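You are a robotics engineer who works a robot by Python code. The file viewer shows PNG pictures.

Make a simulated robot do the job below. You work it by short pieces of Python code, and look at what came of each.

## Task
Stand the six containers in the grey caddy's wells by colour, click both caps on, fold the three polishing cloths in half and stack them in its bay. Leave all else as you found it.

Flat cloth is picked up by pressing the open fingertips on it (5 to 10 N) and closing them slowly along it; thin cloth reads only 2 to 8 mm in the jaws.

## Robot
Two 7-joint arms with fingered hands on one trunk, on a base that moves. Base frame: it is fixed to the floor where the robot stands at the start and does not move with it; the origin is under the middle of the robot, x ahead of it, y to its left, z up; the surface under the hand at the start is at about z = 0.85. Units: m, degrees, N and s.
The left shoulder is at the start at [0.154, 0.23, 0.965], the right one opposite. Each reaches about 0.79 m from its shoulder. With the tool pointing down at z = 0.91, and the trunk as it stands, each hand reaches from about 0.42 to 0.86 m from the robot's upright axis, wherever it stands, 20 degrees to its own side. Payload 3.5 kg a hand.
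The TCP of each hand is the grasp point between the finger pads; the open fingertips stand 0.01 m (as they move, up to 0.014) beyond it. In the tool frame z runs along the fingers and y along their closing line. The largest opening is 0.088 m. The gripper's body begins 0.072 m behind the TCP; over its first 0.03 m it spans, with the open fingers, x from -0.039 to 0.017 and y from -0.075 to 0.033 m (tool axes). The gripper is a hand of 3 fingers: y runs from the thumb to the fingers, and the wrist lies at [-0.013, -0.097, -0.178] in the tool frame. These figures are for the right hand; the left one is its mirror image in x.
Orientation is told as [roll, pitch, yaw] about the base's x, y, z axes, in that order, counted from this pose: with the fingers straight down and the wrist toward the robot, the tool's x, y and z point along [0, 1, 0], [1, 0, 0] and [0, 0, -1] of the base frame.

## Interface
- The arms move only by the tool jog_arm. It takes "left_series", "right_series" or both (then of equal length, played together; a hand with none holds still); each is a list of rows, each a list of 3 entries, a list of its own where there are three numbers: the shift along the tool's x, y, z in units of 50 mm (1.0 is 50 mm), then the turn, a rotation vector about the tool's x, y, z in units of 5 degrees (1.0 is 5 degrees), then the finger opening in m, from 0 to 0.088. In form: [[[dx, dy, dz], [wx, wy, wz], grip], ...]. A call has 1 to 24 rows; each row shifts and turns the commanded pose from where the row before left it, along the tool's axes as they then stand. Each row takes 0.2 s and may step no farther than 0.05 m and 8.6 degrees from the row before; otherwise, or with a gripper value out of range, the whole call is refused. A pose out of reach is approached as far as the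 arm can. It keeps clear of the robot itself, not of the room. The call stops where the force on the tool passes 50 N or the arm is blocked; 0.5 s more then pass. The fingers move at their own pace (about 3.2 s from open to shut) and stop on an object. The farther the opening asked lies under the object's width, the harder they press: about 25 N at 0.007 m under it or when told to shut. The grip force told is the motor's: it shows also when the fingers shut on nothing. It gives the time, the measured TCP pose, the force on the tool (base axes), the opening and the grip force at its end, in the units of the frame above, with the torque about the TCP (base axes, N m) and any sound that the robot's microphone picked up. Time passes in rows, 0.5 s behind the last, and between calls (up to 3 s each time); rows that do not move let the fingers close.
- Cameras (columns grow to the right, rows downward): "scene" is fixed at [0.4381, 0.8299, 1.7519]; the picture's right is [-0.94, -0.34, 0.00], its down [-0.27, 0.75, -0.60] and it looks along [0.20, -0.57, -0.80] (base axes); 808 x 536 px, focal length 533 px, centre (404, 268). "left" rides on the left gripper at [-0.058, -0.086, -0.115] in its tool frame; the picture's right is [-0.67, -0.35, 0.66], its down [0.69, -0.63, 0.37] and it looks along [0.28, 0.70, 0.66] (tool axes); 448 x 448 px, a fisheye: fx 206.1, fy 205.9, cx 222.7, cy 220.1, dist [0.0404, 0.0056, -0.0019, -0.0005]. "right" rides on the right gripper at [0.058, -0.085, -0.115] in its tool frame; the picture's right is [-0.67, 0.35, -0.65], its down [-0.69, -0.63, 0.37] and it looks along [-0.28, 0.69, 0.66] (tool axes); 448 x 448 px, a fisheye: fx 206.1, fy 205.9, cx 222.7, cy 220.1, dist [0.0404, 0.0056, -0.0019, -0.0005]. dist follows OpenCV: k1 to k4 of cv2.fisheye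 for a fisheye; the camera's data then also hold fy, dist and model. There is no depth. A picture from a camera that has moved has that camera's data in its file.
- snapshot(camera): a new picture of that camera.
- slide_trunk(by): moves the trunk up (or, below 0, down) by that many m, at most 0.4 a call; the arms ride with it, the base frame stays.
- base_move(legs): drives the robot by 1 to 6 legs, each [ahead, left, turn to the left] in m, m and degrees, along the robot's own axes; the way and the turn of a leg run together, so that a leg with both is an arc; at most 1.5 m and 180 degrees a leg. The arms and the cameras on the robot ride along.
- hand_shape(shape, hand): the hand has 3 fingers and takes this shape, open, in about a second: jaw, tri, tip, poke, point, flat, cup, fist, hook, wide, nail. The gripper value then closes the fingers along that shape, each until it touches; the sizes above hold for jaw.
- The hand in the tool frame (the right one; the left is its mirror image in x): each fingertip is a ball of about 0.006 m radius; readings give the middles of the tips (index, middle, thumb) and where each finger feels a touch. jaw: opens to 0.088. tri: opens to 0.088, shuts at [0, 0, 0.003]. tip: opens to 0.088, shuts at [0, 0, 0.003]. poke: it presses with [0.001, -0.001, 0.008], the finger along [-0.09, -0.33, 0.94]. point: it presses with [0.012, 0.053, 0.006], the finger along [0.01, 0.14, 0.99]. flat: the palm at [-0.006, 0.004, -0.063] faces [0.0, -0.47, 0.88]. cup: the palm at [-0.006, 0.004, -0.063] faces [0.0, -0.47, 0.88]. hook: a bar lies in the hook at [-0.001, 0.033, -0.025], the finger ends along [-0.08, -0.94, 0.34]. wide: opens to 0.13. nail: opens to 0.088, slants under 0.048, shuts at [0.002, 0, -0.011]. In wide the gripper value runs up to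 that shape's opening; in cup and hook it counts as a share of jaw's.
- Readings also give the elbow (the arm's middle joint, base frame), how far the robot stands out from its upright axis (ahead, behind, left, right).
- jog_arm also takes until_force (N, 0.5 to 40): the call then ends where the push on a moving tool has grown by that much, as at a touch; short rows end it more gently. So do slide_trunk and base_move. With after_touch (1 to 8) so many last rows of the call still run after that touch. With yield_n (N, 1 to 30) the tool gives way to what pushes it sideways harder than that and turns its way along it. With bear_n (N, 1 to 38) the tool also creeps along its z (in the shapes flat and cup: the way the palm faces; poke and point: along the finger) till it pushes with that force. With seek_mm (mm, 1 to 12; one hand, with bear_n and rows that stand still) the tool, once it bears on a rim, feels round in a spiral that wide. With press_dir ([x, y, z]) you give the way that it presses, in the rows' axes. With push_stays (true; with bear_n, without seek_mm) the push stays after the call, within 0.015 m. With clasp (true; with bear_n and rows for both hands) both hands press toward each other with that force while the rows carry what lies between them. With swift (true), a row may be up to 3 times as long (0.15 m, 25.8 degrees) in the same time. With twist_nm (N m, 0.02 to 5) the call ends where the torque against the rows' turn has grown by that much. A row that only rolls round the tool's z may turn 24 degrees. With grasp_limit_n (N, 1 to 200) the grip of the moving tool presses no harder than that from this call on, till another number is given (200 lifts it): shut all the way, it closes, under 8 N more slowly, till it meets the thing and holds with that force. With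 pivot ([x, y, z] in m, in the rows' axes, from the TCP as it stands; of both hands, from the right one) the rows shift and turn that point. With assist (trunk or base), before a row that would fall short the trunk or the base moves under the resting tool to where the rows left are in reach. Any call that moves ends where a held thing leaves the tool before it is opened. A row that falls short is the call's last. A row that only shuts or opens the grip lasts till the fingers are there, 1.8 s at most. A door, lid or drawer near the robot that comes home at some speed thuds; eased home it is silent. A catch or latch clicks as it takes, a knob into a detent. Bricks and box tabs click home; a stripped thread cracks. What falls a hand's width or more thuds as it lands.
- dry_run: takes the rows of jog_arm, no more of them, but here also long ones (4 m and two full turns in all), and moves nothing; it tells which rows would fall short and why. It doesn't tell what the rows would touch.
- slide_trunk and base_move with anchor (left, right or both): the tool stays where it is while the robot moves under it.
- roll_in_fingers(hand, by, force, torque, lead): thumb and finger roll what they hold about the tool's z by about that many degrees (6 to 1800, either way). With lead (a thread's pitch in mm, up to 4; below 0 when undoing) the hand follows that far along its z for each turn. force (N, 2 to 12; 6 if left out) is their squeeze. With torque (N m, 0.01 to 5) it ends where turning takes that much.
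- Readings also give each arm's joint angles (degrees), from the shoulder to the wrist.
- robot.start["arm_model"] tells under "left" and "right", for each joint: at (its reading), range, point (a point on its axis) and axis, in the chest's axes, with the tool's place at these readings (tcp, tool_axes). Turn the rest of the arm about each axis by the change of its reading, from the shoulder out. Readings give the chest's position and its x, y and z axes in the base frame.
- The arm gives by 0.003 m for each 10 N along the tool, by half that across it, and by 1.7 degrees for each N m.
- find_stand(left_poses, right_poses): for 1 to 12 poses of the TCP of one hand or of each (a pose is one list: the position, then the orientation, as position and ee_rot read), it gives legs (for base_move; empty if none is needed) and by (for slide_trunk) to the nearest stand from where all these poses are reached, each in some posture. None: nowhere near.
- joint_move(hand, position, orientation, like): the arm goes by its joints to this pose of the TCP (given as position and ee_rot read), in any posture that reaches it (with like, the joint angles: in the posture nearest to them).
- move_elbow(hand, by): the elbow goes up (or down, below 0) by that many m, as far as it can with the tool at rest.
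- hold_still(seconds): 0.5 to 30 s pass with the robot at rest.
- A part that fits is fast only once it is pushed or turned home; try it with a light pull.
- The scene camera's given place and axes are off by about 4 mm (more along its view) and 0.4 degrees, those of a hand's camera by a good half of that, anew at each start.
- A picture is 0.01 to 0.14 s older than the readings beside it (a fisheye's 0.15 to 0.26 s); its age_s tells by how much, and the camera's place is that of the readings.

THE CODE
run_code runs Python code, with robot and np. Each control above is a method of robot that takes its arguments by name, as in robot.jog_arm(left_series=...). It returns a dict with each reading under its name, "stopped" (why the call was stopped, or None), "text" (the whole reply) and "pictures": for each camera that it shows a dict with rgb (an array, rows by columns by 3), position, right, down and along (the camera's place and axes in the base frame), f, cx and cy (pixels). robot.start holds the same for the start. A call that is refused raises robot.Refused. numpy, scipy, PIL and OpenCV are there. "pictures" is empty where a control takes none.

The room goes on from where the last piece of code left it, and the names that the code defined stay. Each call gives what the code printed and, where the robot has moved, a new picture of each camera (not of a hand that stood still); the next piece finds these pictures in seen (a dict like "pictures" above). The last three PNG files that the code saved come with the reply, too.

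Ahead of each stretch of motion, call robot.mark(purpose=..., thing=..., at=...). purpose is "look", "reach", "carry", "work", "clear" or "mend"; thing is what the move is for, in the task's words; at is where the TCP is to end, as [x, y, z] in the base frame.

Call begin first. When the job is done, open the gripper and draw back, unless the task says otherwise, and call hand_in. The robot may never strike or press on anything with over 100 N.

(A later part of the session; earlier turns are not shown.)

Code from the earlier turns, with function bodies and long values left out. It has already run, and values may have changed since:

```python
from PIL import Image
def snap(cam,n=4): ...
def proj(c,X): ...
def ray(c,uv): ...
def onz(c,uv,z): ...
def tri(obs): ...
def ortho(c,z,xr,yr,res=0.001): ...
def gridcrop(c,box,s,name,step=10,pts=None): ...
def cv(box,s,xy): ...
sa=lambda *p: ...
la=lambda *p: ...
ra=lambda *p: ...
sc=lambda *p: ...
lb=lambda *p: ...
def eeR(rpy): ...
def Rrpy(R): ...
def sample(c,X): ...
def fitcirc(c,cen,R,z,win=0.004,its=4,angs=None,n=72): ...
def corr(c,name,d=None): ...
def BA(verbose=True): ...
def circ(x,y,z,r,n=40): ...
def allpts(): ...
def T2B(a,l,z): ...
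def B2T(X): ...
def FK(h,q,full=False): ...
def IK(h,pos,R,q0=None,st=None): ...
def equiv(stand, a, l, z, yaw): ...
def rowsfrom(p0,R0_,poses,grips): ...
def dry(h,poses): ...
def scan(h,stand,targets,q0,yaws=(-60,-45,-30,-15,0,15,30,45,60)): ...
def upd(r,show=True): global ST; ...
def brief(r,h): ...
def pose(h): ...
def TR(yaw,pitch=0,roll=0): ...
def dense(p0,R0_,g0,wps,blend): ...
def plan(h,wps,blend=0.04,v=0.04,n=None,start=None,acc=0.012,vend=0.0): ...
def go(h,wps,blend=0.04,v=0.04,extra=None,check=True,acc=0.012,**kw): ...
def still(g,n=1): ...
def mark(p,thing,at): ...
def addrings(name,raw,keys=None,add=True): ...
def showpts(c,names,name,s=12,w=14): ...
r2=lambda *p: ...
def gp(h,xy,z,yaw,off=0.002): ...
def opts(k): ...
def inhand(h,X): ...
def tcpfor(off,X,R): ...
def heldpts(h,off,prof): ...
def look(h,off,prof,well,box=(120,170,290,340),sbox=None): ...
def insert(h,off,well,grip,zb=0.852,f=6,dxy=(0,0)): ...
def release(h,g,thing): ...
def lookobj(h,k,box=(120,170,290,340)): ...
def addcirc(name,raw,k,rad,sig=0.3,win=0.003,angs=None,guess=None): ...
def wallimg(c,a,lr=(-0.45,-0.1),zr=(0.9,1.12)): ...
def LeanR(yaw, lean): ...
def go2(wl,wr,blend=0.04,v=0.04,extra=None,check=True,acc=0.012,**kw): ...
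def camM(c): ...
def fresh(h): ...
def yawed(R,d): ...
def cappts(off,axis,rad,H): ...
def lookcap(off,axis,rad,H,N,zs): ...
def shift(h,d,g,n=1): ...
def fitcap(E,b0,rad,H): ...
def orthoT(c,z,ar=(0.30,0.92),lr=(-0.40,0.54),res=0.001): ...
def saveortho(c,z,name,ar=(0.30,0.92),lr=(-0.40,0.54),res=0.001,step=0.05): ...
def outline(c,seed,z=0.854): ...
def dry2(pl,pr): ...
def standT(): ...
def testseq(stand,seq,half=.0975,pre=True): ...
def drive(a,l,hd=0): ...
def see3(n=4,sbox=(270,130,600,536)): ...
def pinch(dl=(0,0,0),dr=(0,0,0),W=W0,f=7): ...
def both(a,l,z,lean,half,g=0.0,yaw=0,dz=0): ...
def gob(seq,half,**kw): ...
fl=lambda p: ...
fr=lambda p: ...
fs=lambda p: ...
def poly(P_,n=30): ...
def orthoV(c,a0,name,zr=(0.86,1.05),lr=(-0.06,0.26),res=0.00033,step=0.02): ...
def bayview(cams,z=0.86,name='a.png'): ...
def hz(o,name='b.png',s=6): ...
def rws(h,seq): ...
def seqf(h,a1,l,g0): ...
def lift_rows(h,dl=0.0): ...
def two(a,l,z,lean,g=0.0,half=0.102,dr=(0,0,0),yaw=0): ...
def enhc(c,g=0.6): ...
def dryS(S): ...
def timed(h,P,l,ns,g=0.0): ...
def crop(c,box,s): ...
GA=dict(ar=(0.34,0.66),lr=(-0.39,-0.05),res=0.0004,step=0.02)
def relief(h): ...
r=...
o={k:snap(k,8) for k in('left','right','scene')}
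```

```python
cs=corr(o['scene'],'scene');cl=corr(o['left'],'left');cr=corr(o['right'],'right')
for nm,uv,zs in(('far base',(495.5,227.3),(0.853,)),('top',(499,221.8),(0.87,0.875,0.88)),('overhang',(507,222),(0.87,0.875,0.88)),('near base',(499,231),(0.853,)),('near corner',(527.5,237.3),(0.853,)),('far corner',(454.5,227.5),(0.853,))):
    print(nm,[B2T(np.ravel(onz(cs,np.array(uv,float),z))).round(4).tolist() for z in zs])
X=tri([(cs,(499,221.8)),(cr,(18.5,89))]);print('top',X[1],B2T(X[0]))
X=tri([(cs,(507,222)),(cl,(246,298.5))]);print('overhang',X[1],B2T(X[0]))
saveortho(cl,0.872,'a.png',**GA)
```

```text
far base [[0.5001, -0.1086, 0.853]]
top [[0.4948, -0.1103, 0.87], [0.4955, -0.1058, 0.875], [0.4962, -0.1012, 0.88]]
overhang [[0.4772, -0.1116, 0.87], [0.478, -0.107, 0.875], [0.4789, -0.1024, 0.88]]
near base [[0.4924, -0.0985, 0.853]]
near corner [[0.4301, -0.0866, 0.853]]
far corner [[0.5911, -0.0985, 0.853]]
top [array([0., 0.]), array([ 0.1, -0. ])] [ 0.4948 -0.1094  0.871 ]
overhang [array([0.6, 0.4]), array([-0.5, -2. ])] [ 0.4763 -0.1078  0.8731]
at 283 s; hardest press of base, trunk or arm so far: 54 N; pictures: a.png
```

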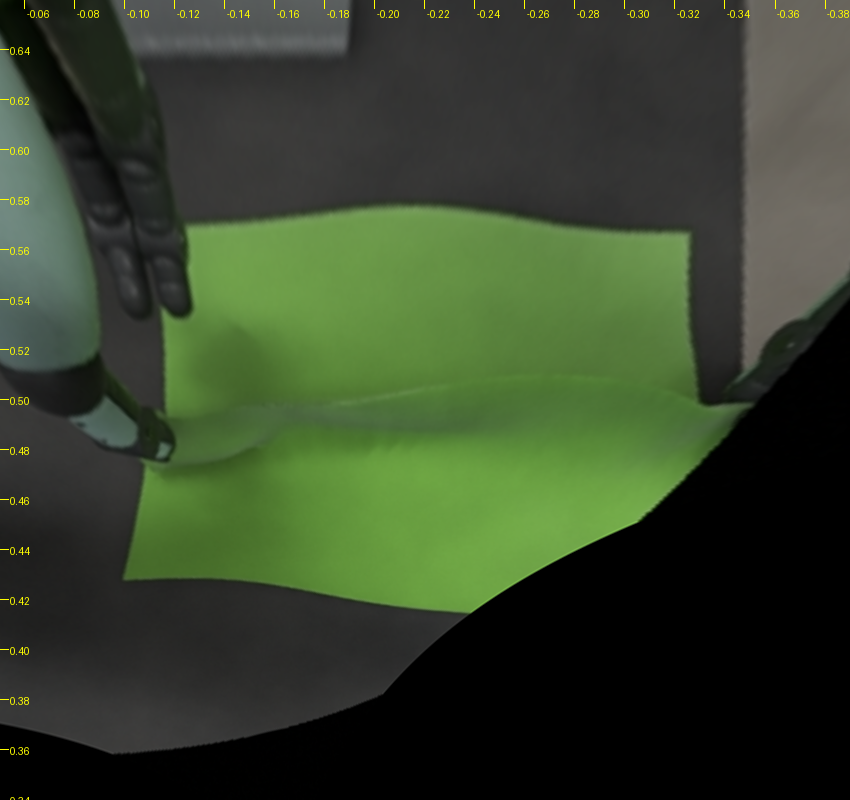

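```python
mark('mend','green polishing cloth',T2B(0.494,-0.125,0.866))
r=go('left',[(T2B(0.494,-0.125,0.888),LeanR(-2,0),0.05),(T2B(0.494,-0.125,0.866),LeanR(-2,0),0.05)],blend=0.004,v=0.008,acc=0.006,extra=still(0.0,2),grasp_limit_n=11)
print(r['left_fingertips'],r['right_fingertips'])
o={k:snap(k,8) for k in('left','right','scene')};hz(o,'a.png')
gridcrop(enhc(o['scene'],0.8),(465,175,535,245),12,'b.png')
```

```text
t 287.6 stop None left T [ 0.4944 -0.1255  0.8662] rot [-0.2  0.3 -2. ] F [0.0, -1.3, 0.4] open 0.0 gf 11.3 q [128.3, 46.7, -77.6, 122.1, 109.1, -111.4, 138.8]
   > left joints allow a turn about the tool's z of: [140.0, -60.0]
   > hardest press of base, trunk or arm so far: 54 N
   > stops so far: 1
   rows 7 err [ 0.0005 -0.0004  0.0002]
[[-0.0071, 0.0036, 0.0034], [0.0087, 0.0026, 0.0055], [-0.0012, -0.0093, 0.0041]] [[0.0045, -0.0011, 0.0015], [-0.0096, -0.0012, 0.0009], [-0.0007, -0.012, 0.0016]]
at 288 s; hardest press of base, trunk or arm so far: 54 N; pictures: scene, left, a.png, b.png
```

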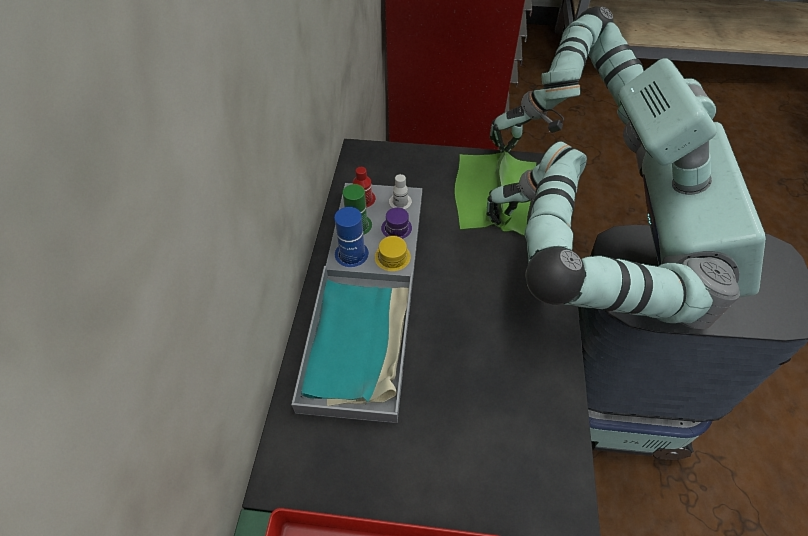

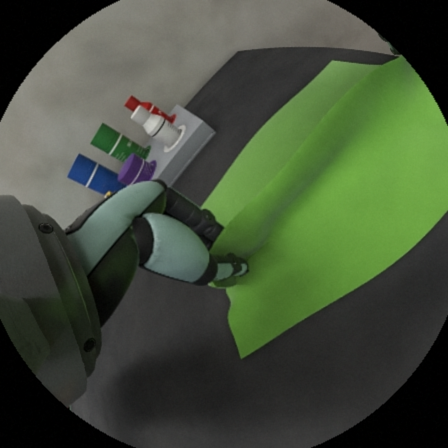

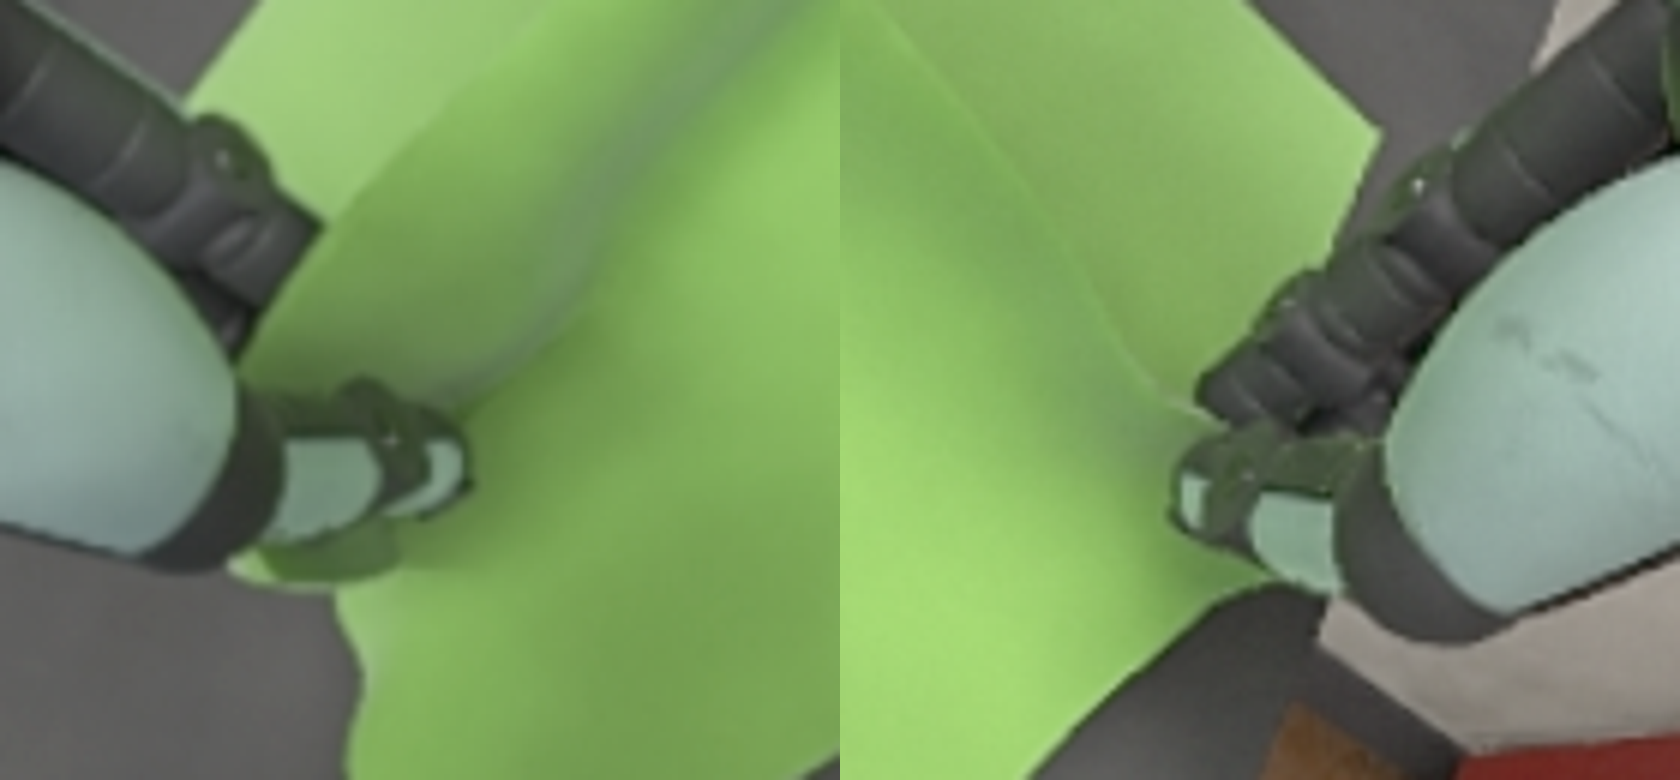

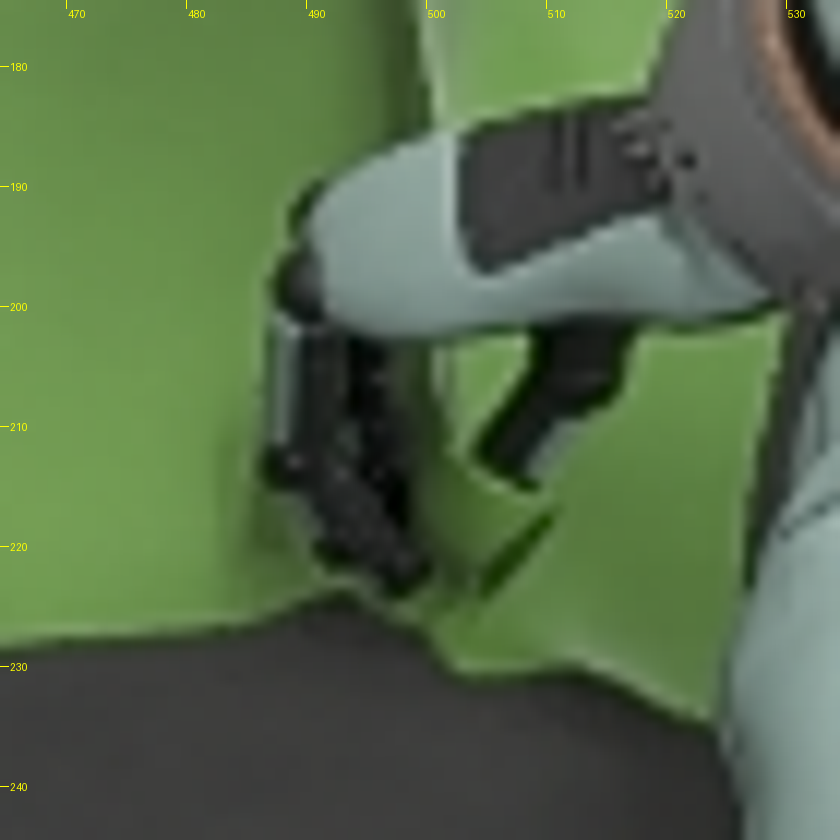

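```python
mark('carry','green polishing cloth',T2B(0.54,-0.105,1.015))
wl=[(T2B(0.497,-0.125,0.96),LeanR(-1,0),0.0),(T2B(0.54,-0.105,1.018),LeanR(0,4),0.0)]
wr=[(T2B(0.497,-0.328,0.982),LeanR(-1,0),0.0),(T2B(0.543,-0.308,1.038),LeanR(0,4),0.0)]
r=go2(wl,wr,blend=0.03,v=0.02,acc=0.004)
print(r['left_fingertips'],r['right_fingertips'])
o={k:snap(k,8) for k in('left','right','scene')}
cr=corr(o['right'],'right');cl=corr(o['left'],'left');cs=corr(o['scene'],'scene')
Image.fromarray(np.vstack([np.array(orthoV(c,0.536,None,zr=(0.87,1.06),lr=(-0.36,-0.04))) for c in(cl,cr)])).save('a.png')
gridcrop(enhc(o['scene'],0.8),(440,100,540,230),8,'b.png',step=10)
```

```text
t 290.9 stop None left T [ 0.5389 -0.104   1.0177] rot [-0.1 -4.2  0.2] F [0.4, -2.2, -0.3] open 0.0 gf 11.3 q [140.1, 51.5, -70.3, 104.9, 123.3, -119.7, 124.4]
   > left joints allow a turn about the tool's z of: [120.0, -60.0]
   > right joints allow a turn about the tool's z of: [140.0, -20.0]
   > hardest press of base, trunk or arm so far: 54 N
   > stops so far: 1
t 290.9 stop None right T [ 0.5427 -0.3071  1.038 ] rot [-0.1 -3.6  0.1] F [2.3, 0.1, -2.6] open 0.001 gf 11.9 q [137.6, 81.2, -69.7, 113.4, -126.8, 111.5, -153.0]
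   > left joints allow a turn about the tool's z of: [120.0, -60.0]
   > right joints allow a turn about the tool's z of: [140.0, -20.0]
   > hardest press of base, trunk or arm so far: 54 N
   > stops so far: 1
   rows 14 err [-0.0013  0.0007 -0.0003] [-0.0005  0.0008  0.    ]
[[-0.0071, 0.0036, 0.0034], [0.0083, 0.0005, 0.0055], [-0.0012, -0.0093, 0.0041]] [[0.0045, -0.0011, 0.0015], [-0.0096, -0.0012, 0.0009], [-0.0007, -0.012, 0.0016]]
at 292 s; hardest press of base, trunk or arm so far: 54 N; pictures: scene, right, left, a.png, b.png
```

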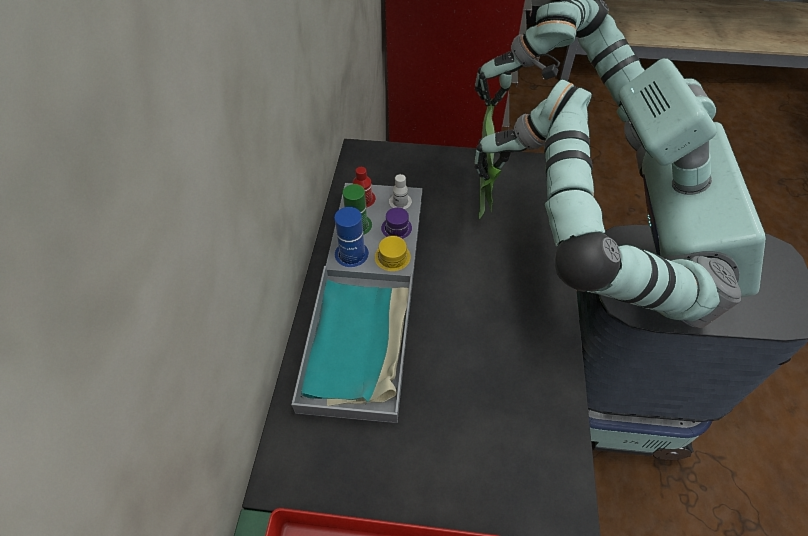

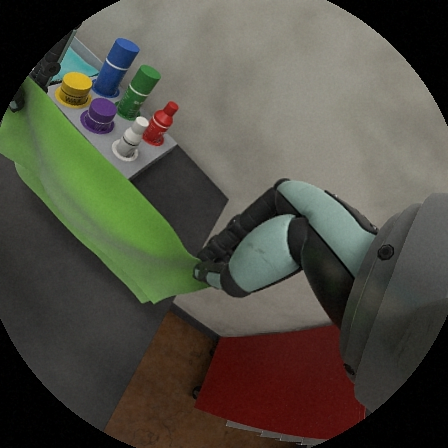

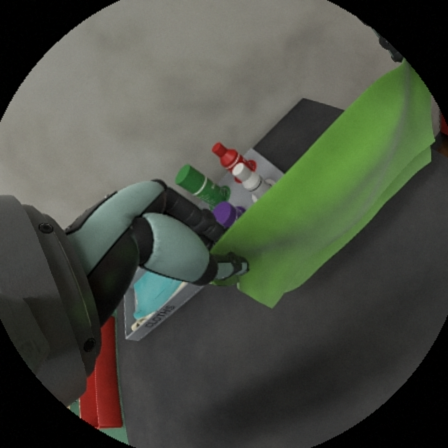

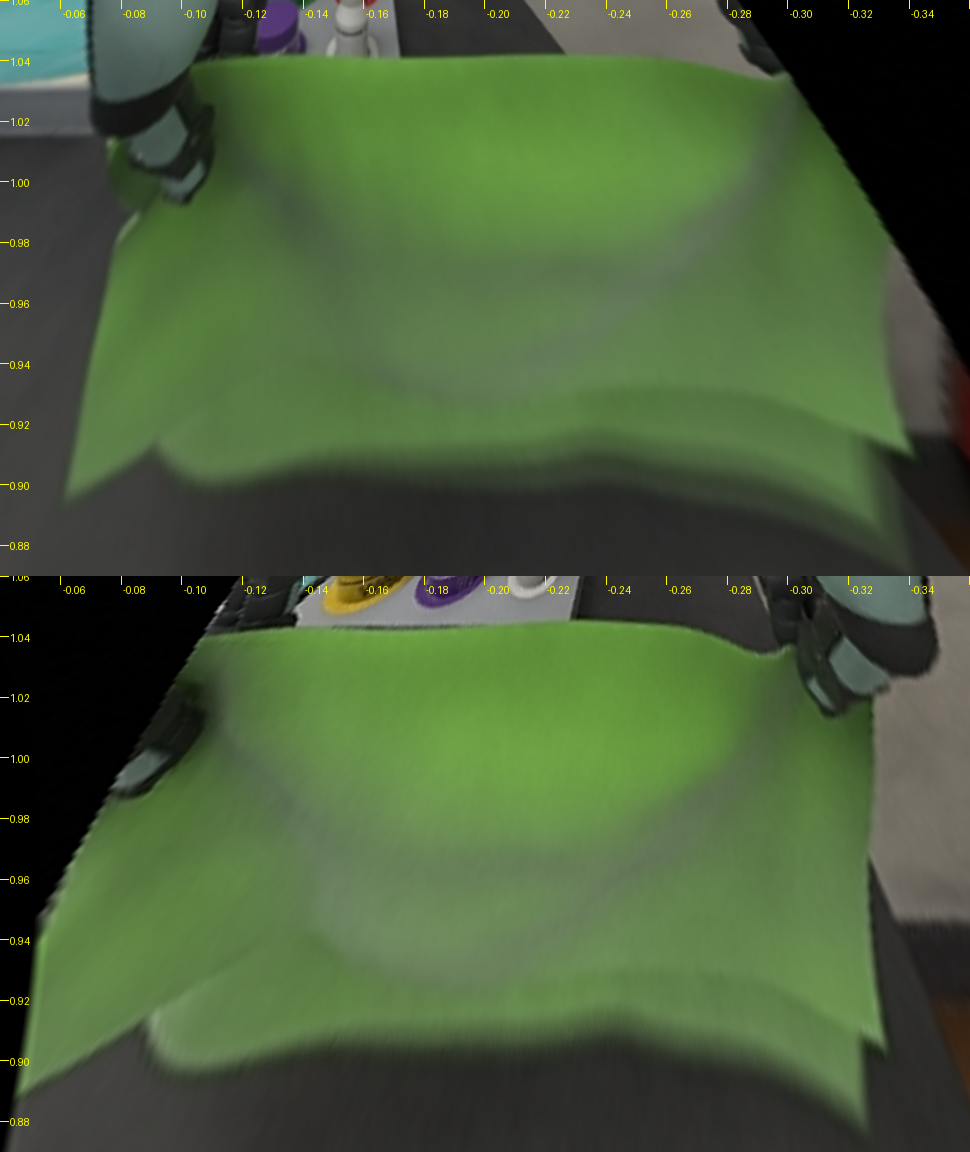

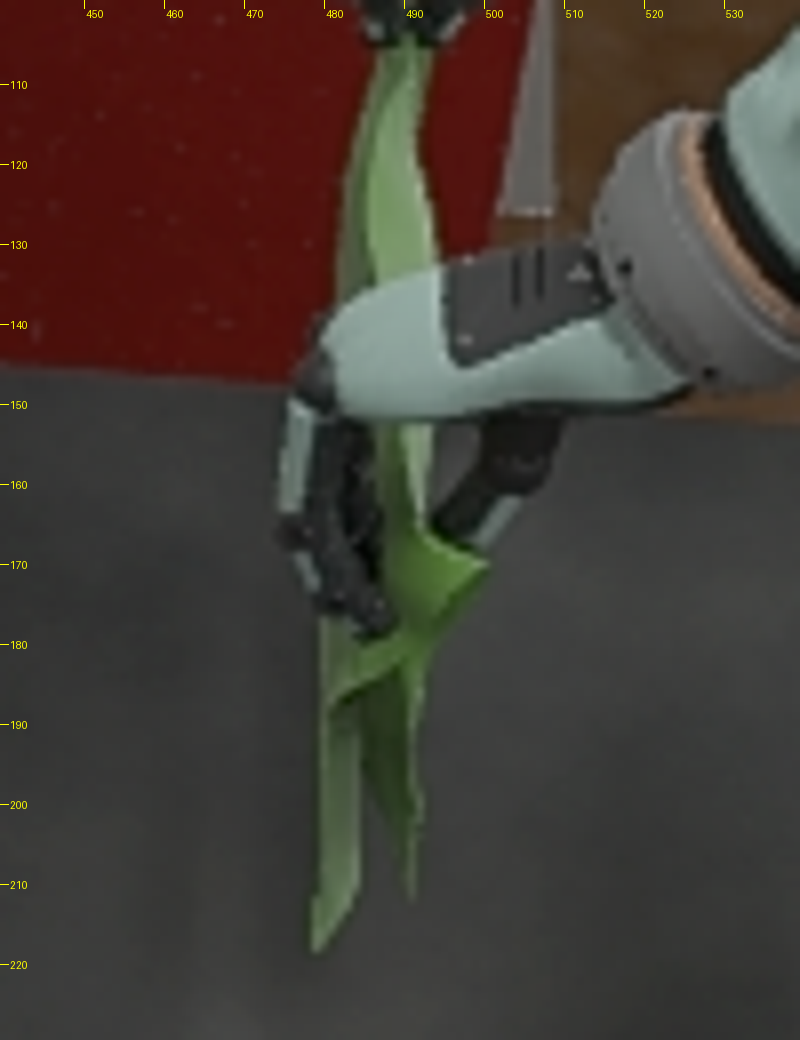

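```python
for nm,ob in(('near R',[(cl,(435,140)),(cr,(154,303))]),('far R',[(cl,(430,161)),(cr,(141,302))]),('near L',[(cs,(491,212)),(cl,(273,307))]),('near L2',[(cr,(1,152)),(cl,(273,307))]),('far Lb',[(cr,(16,172)),(cl,(290,291))])):
    X=tri(ob);print(nm,X[1],B2T(X[0]))
print([B2T(np.ravel(onz(cs,np.array((479,218.5)),z))).round(4).tolist() for z in(0.895,0.905,0.915)])
seq=[(0.56,0.20,1.03,0,4),(0.66,0.20,1.02,0,2),(0.72,0.20,0.99,0,0),(0.78,0.20,0.94,0,0),(0.82,0.20,0.90,0,0),(0.80,0.2,0.97,0,6)]
for st in((0.02,0.20),(0.035,0.20),(0.02,0.18)): testseq(st,seq,half=0.1015,pre=False)
```

```text
near R [array([-0.1, -0.1]), array([-0.1,  0.1])] [ 0.5266 -0.3225  0.9339]
far R [array([0.2, 0.1]), array([ 0.1, -0.1])] [ 0.5292 -0.3183  0.9013]
near L [array([-0.3, -0.1]), array([0.1, 0.6])] [ 0.5209 -0.0793  0.9322]
near L2 [array([-0.4,  0.5]), array([-0.5, -0.5])] [ 0.5241 -0.0773  0.9276]
far Lb [array([ 0.6, -0.9]), array([0.9, 0.7])] [ 0.5349 -0.0956  0.9034]
[[0.5413, -0.0925, 0.895], [0.5422, -0.0832, 0.905], [0.5432, -0.074, 0.915]]
(0.02, 0.2) ['every row is in reach']
(0.035, 0.2) ['every row is in reach']
(0.02, 0.18) ['every row is in reach']
at 292 s; hardest press of base, trunk or arm so far: 54 N; pictures: scene
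```

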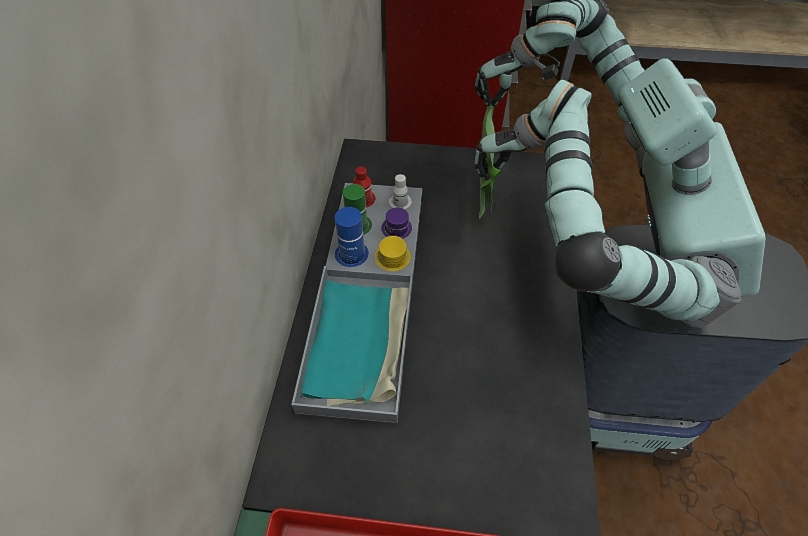

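```python
mark('carry','green polishing cloth',T2B(0.65,0.304,0.995))
r=drive(0.025,0.19)
assert r['stopped'] is None
H=0.1015;LC=0.2025
def twog(a,z,lean=0,g=0.0,lc=LC,dl=(-0.004,-0.017)):
    return (T2B(a+dl[0],lc+H,z+dl[1]),LeanR(0,lean),g),(T2B(a,lc-H,z),LeanR(0,lean),g)
S=[twog(0.60,1.032,3,lc=0.185,dl=(-0.004,-0.02)),twog(0.655,1.015,1,dl=(-0.004,-0.02))]
r=go2([s[0] for s in S],[s[1] for s in S],blend=0.03,v=0.02,acc=0.004)
print(r['left_fingertips'],r['right_fingertips']);print('elbows',B2T(r['left_elbow']),B2T(r['right_elbow']))
o=see3(4,(270,200,480,440))
```

```text
stand [0.0252 0.1916] -0.24043548942005266 None
t 294.8 stop None left T [0.5641 0.2063 1.0177] rot [-0.1 -4.2  0.3] F [0.2, -2.6, -0.6] open 0.0 gf 11.1 q [140.1, 51.4, -70.3, 104.9, 123.3, -119.7, 124.4]
   > hardest press of base, trunk or arm so far: 54 N
   > stops so far: 1
t 294.8 stop None right T [0.5681 0.0036 1.0378] rot [-0.1 -3.7  0.1] F [1.7, 0.5, -1.5] open 0.001 gf 12.3 q [137.6, 81.2, -69.7, 113.4, -126.8, 111.5, -152.9]
   > hardest press of base, trunk or arm so far: 54 N
   > stops so far: 1
t 297.8 stop None left T [0.6509 0.3038 0.9954] rot [ 0.  -1.1 -0. ] F [-0.9, 0.0, -0.5] open 0.0 gf 11.3 q [126.1, 61.1, -64.2, 96.5, 114.2, -113.0, 99.9]
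   > left joints allow a turn about the tool's z of: [100.0, -80.0]
   > right joints allow a turn about the tool's z of: [90.0, -20.0]
   > hardest press of base, trunk or arm so far: 54 N
   > stops so far: 1
t 297.8 stop None right T [0.6549 0.1011 1.0145] rot [-0.1 -1.2 -0.1] F [0.8, -1.5, -1.3] open 0.001 gf 11.3 q [136.0, 57.7, -74.9, 90.9, -131.4, 106.6, -150.4]
   > left joints allow a turn about the tool's z of: [100.0, -80.0]
   > right joints allow a turn about the tool's z of: [90.0, -20.0]
   > hardest press of base, trunk or arm so far: 54 N
   > stops so far: 1
   rows 12 err [-0.0001 -0.0002  0.0004] [-0.0001  0.     -0.0005]
[[-0.0071, 0.0036, 0.0034], [0.0083, 0.0005, 0.0055], [-0.0012, -0.0093, 0.0041]] [[0.0045, -0.0011, 0.0015], [-0.0096, -0.0012, 0.0009], [-0.0007, -0.012, 0.0016]]
elbows [0.4259 0.5583 1.074 ] [ 0.4184 -0.1536  1.11  ]
at 299 s; hardest press of base, trunk or arm so far: 54 N; pictures: scene, right, left, a.png, b.png
```

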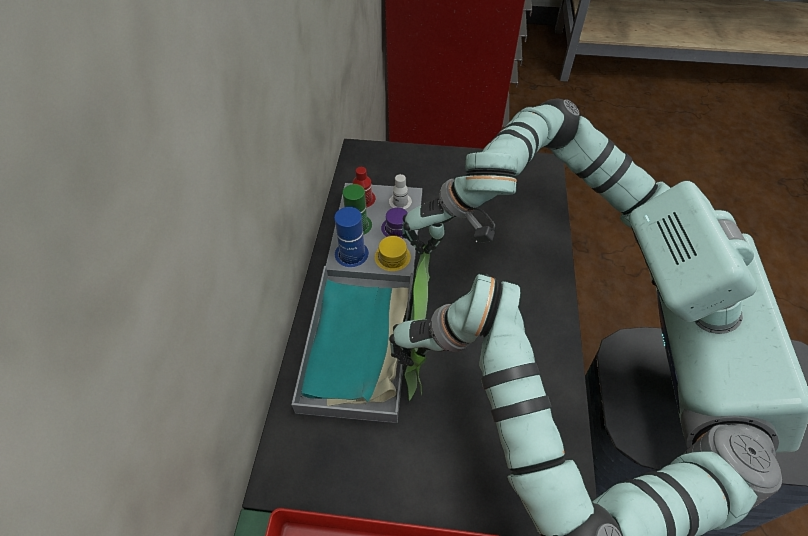

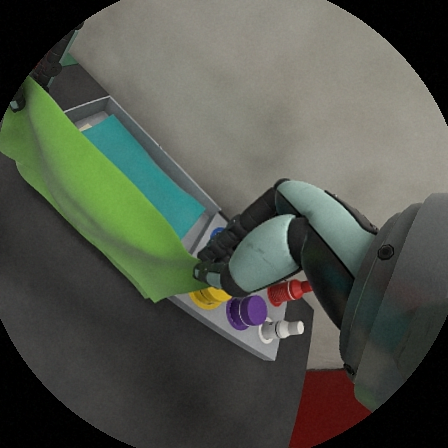

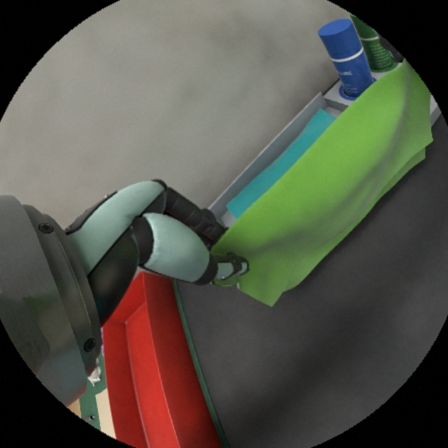

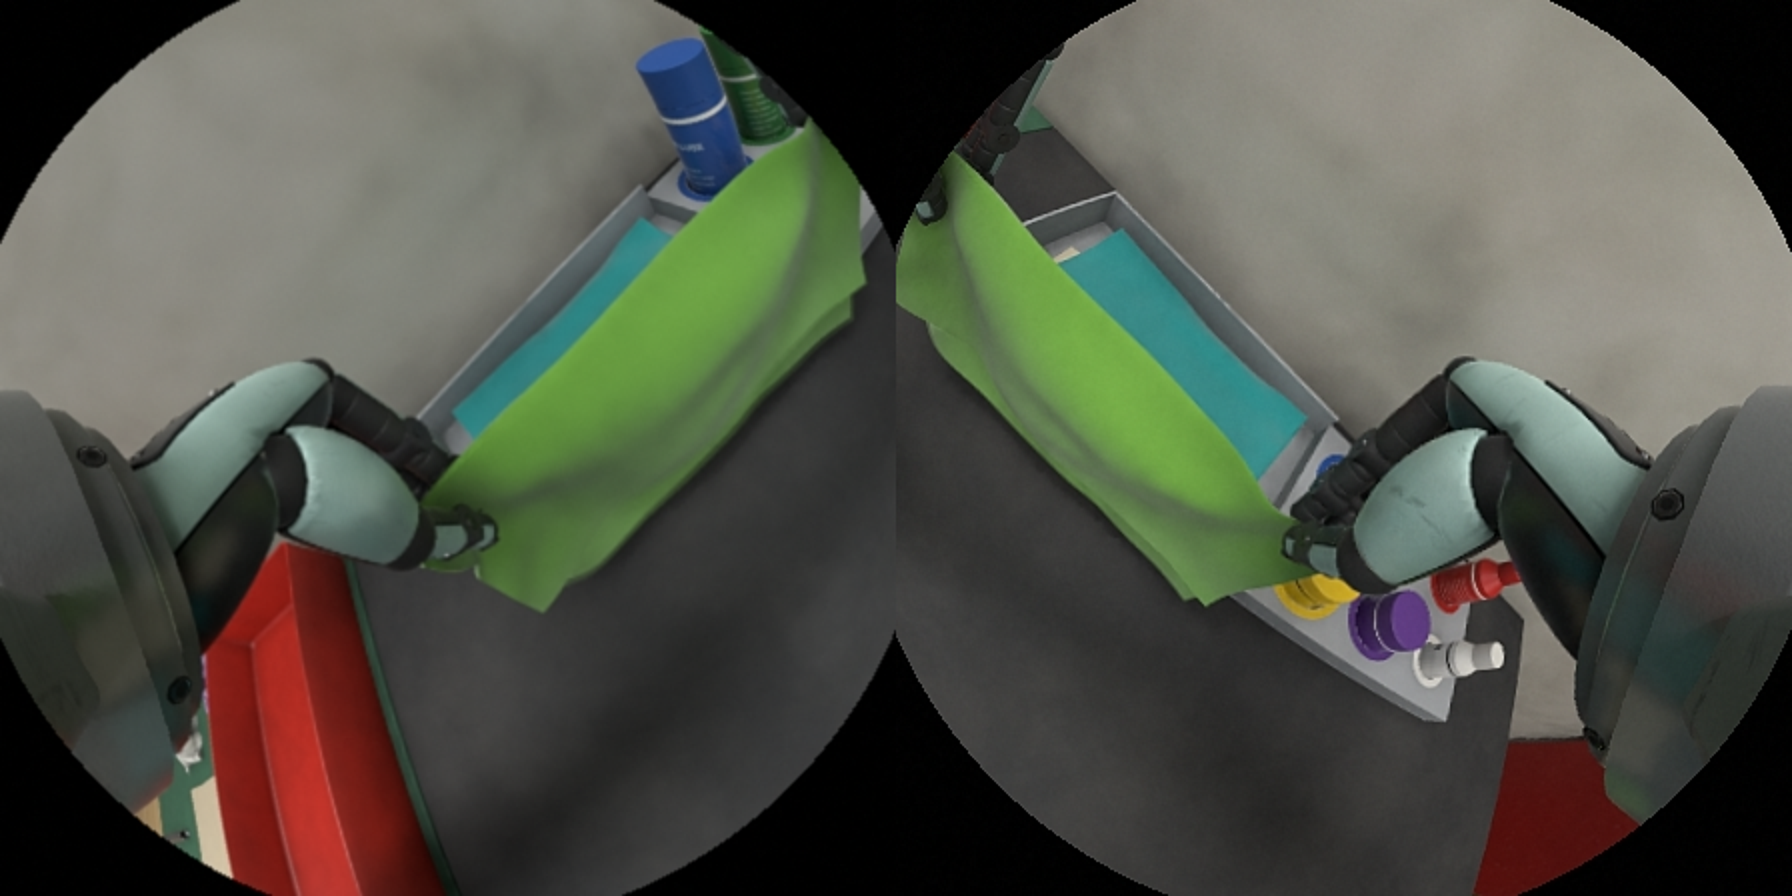

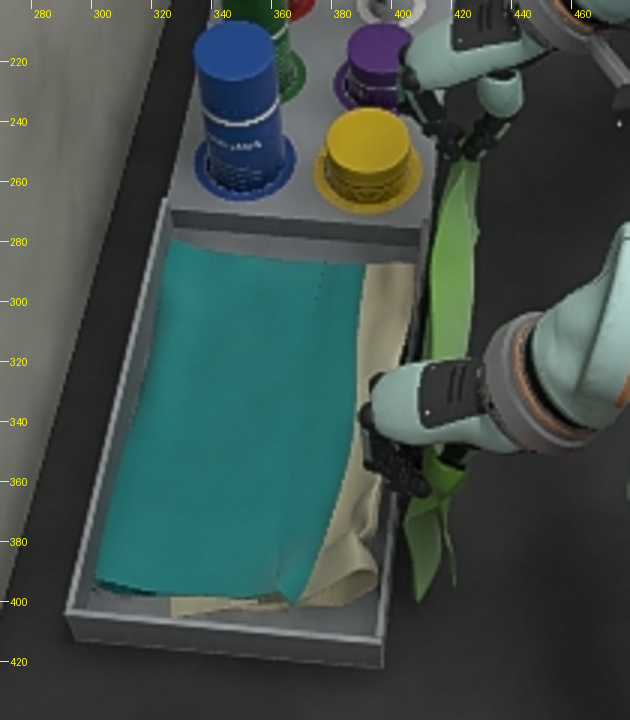

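```python
mark('carry','green polishing cloth',T2B(0.731,0.304,0.957))
P=[(0.70,1.008),(0.735,0.987),(0.757,0.977),(0.735,0.974)]
S=[twog(a,z) for a,z in P]
r=go2([s[0] for s in S],[s[1] for s in S],blend=0.006,v=0.011,acc=0.004)
print(r['left_fingertips'],r['right_fingertips']);print('elbows',B2T(r['left_elbow']),B2T(r['right_elbow']))
o=see3(6,(270,200,480,440))
cr=corr(o['right'],'right');cl=corr(o['left'],'left');cs=corr(o['scene'],'scene');bayview([cl,cr],0.868,'c.png')
```

```text
t 302.7 stop None left T [0.7311 0.3035 0.9563] rot [-0.1 -0.1 -0. ] F [1.6, 0.4, 0.3] open 0.0 gf 11.7 q [118.6, 51.6, -60.9, 78.1, 102.0, -105.8, 84.8]
   > left joints allow a turn about the tool's z of: [90.0, -80.0]
   > right joints allow a turn about the tool's z of: [70.0, -10.0]
   > hardest press of base, trunk or arm so far: 54 N
   > stops so far: 1
t 302.7 stop None right T [0.7351 0.1012 0.9742] rot [-0.1  0.  -0.1] F [0.7, 1.2, -0.7] open 0.001 gf 12.4 q [130.4, 49.1, -76.9, 71.9, -130.4, 96.6, -156.5]
   > left joints allow a turn about the tool's z of: [90.0, -80.0]
   > right joints allow a turn about the tool's z of: [70.0, -10.0]
   > hardest press of base, trunk or arm so far: 54 N
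   > stops so far: 1
   rows 15 err [ 0.0002 -0.0004 -0.0007] [0.0001 0.0002 0.0002]
[[-0.0071, 0.0036, 0.0034], [0.0083, 0.0005, 0.0055], [-0.0012, -0.0093, 0.0041]] [[0.0045, -0.0011, 0.0015], [-0.0096, -0.0012, 0.0009], [-0.0007, -0.012, 0.0016]]
elbows [0.4551 0.5222 1.037 ] [ 0.4457 -0.118   1.082 ]
at 303 s; hardest press of base, trunk or arm so far: 54 N; pictures: scene, right, left, a.png, b.png, c.png
```

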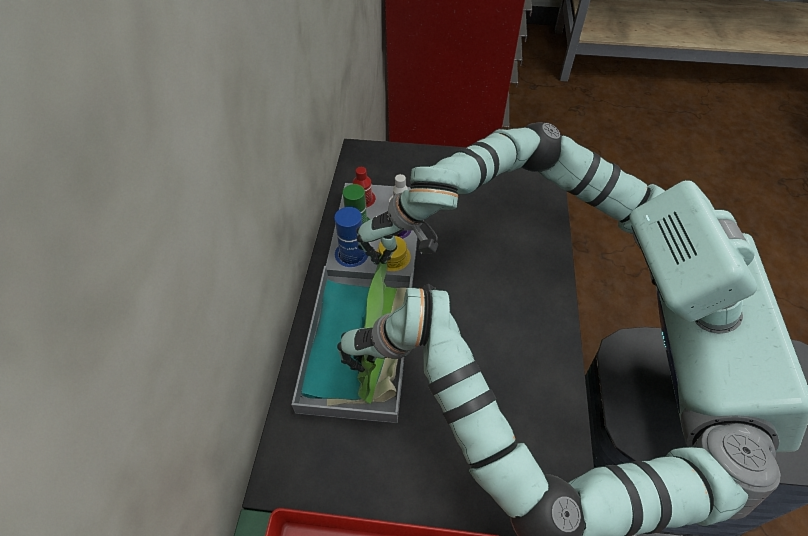

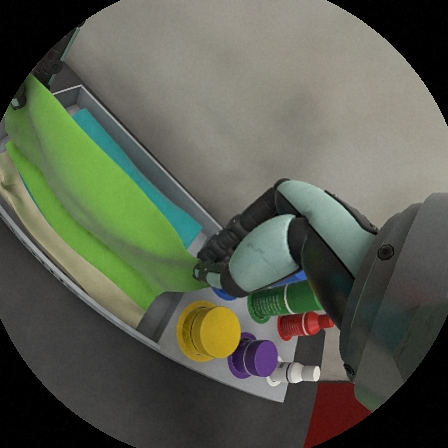

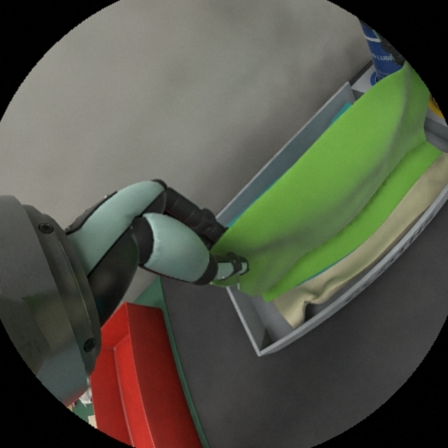

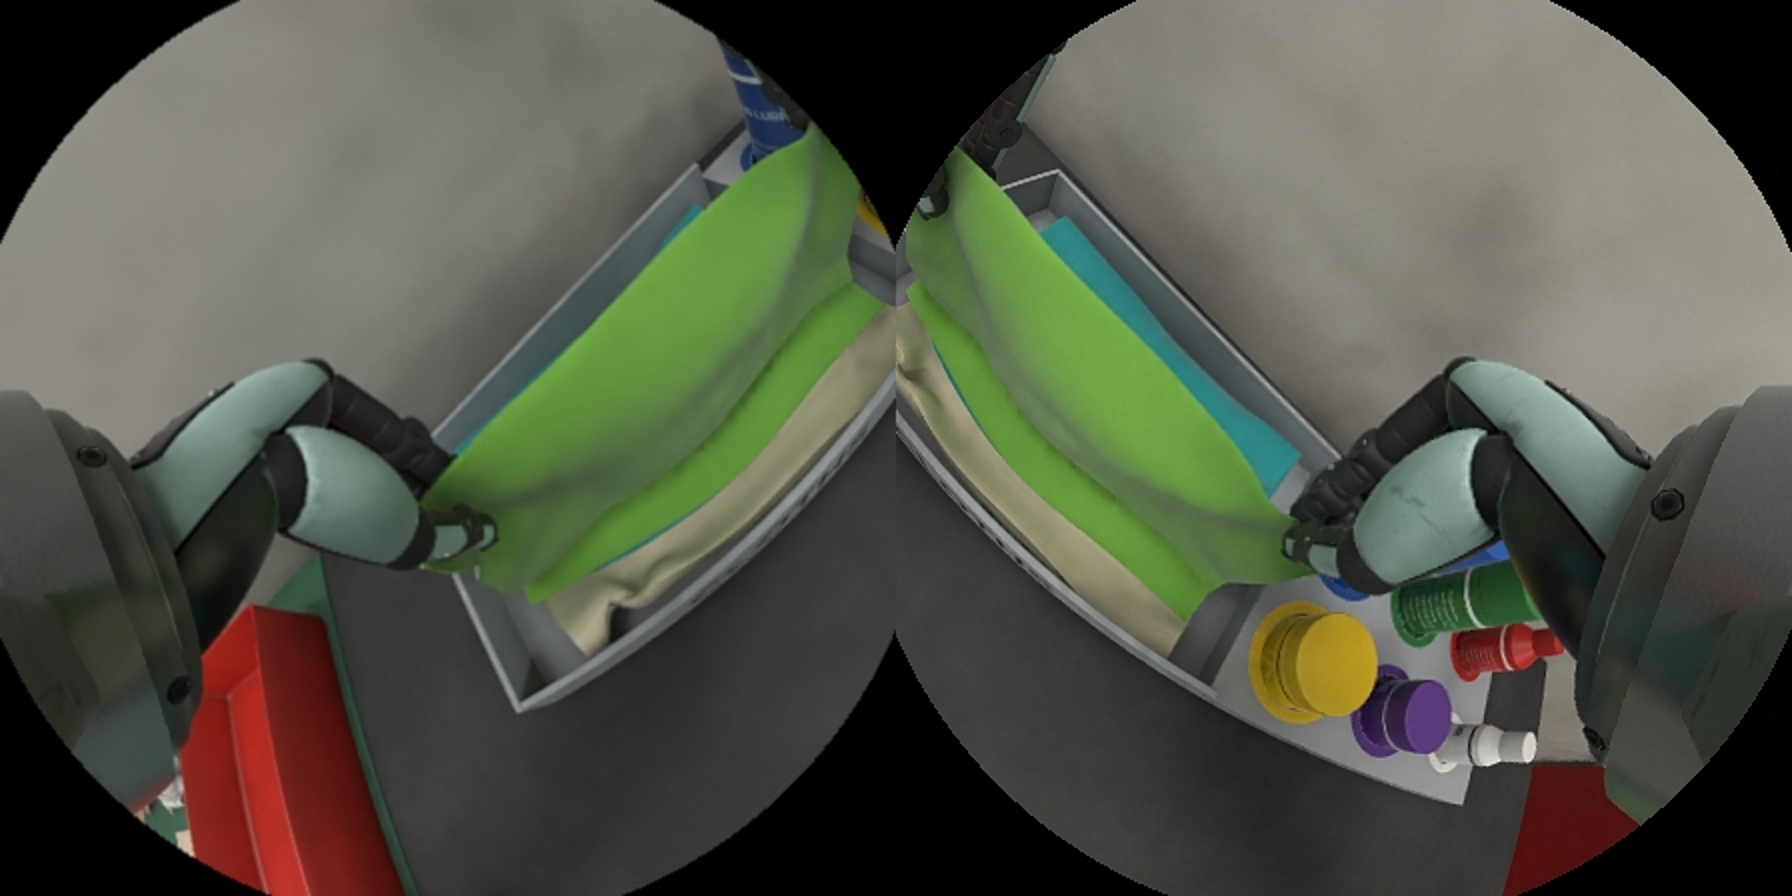

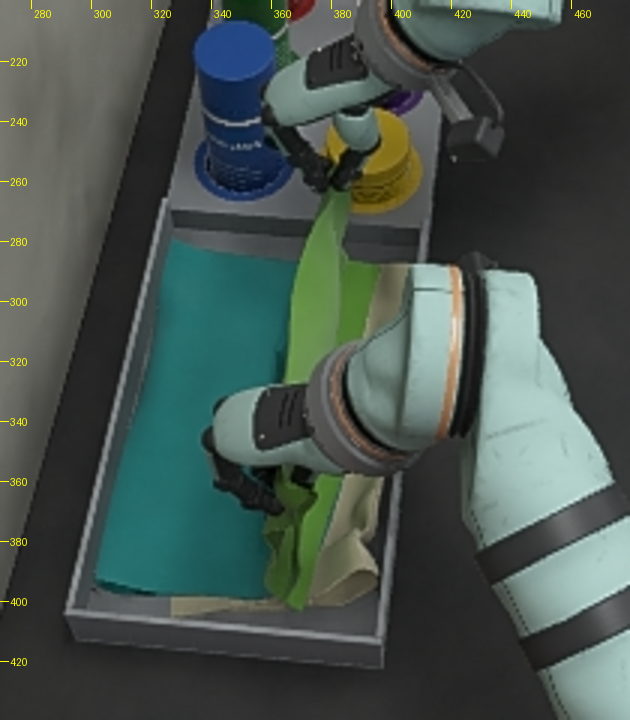

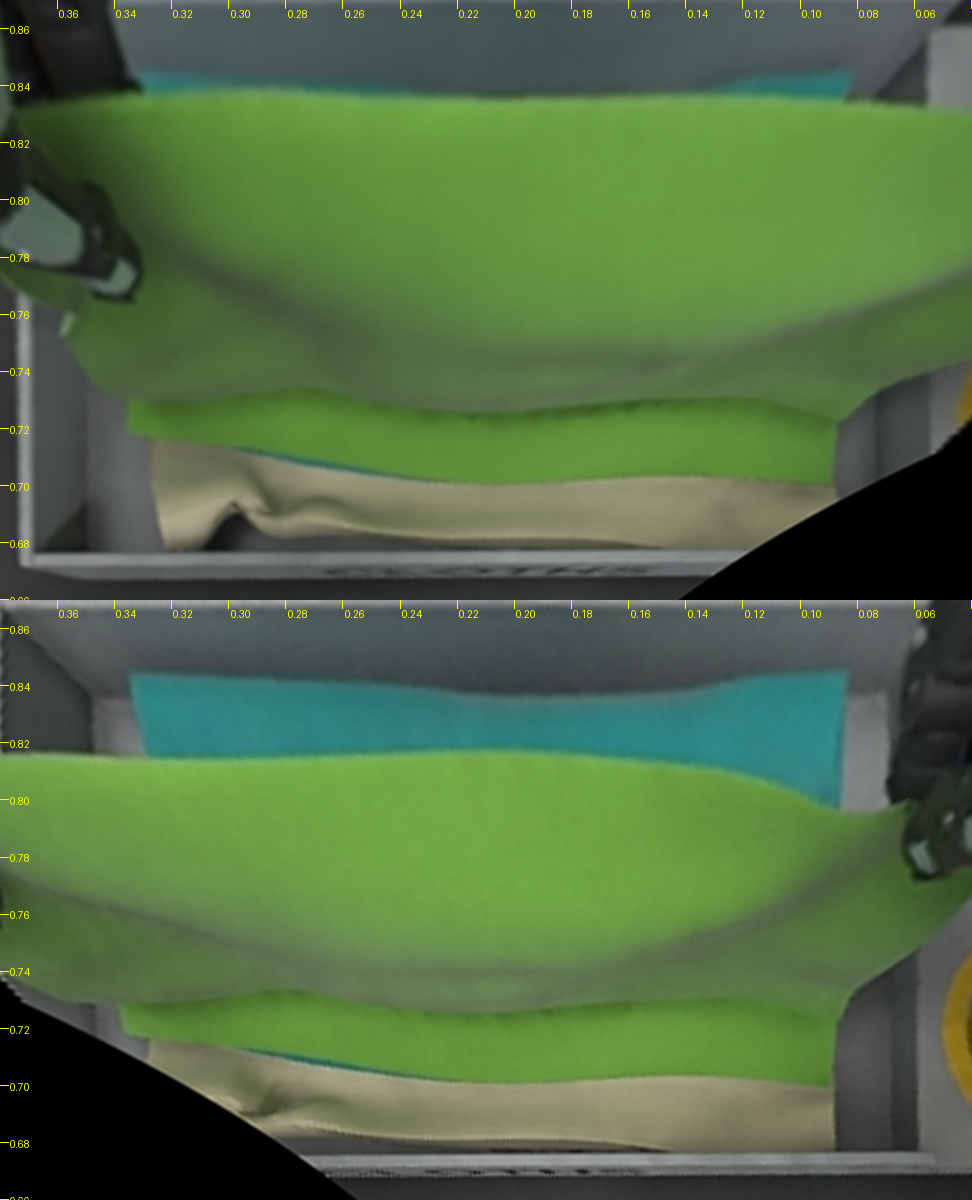

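```python
mark('carry','green polishing cloth',T2B(0.792,0.304,0.887))
PR=[(0.730,0.981),(0.713,0.980),(0.716,0.968),(0.735,0.957),(0.760,0.938),(0.783,0.916),(0.794,0.903)]
PL=[(0.728,0.963),(0.719,0.962),(0.720,0.953),(0.738,0.942),(0.762,0.923),(0.783,0.902),(0.792,0.889)]
LN=[0]*7;ns=[2,4,3,4,4,4,3]
rl=timed('left',PL,LC+H,ns);rr=timed('right',PR,LC-H,ns)
t=robot.dry_run(left_series=rl,right_series=rr)['text'];assert 'fall short' not in t,t
r=upd(robot.jog_arm(left_series=rl,right_series=rr),False);brief(r,'left');brief(r,'right')
print(r['left_fingertips'],r['right_fingertips']);print('elbows',B2T(r['left_elbow']),B2T(r['right_elbow']))
o=see3(6,(270,200,480,440))
cr=corr(o['right'],'right');cl=corr(o['left'],'left');cs=corr(o['scene'],'scene');bayview([cl,cr],0.868,'c.png')
```

```text
t 307.9 stop None left T [0.7916 0.3039 0.8896] rot [ 0.  0. -0.] F [0.6, -1.6, 1.0] open 0.0 gf 11.2 q [112.9, 43.5, -60.6, 63.0, 90.5, -93.6, 72.0]
   > left joints allow a turn about the tool's z of: [60.0, -50.0]
   > right joints allow a turn about the tool's z of: [40.0, -10.0]
   > hardest press of base, trunk or arm so far: 54 N
   > stops so far: 1
t 307.9 stop None right T [0.7944 0.1017 0.9023] rot [0.2 0.2 0.3] F [0.6, -0.9, 0.6] open 0.001 gf 12.0 q [122.4, 40.9, -75.9, 57.2, -130.9, 85.8, -159.3]
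   > left joints allow a turn about the tool's z of: [60.0, -50.0]
   > right joints allow a turn about the tool's z of: [40.0, -10.0]
   > hardest press of base, trunk or arm so far: 54 N
   > stops so far: 1
[[-0.0071, 0.0036, 0.0034], [0.0083, 0.0005, 0.0055], [-0.0012, -0.0093, 0.0041]] [[0.0045, -0.0011, 0.0015], [-0.0096, -0.0012, 0.0009], [-0.0007, -0.012, 0.0016]]
elbows [0.4722 0.4913 0.997 ] [ 0.4679 -0.0864  1.035 ]
at 308 s; hardest press of base, trunk or arm so far: 54 N; pictures: scene, right, left, a.png, b.png, c.png
```

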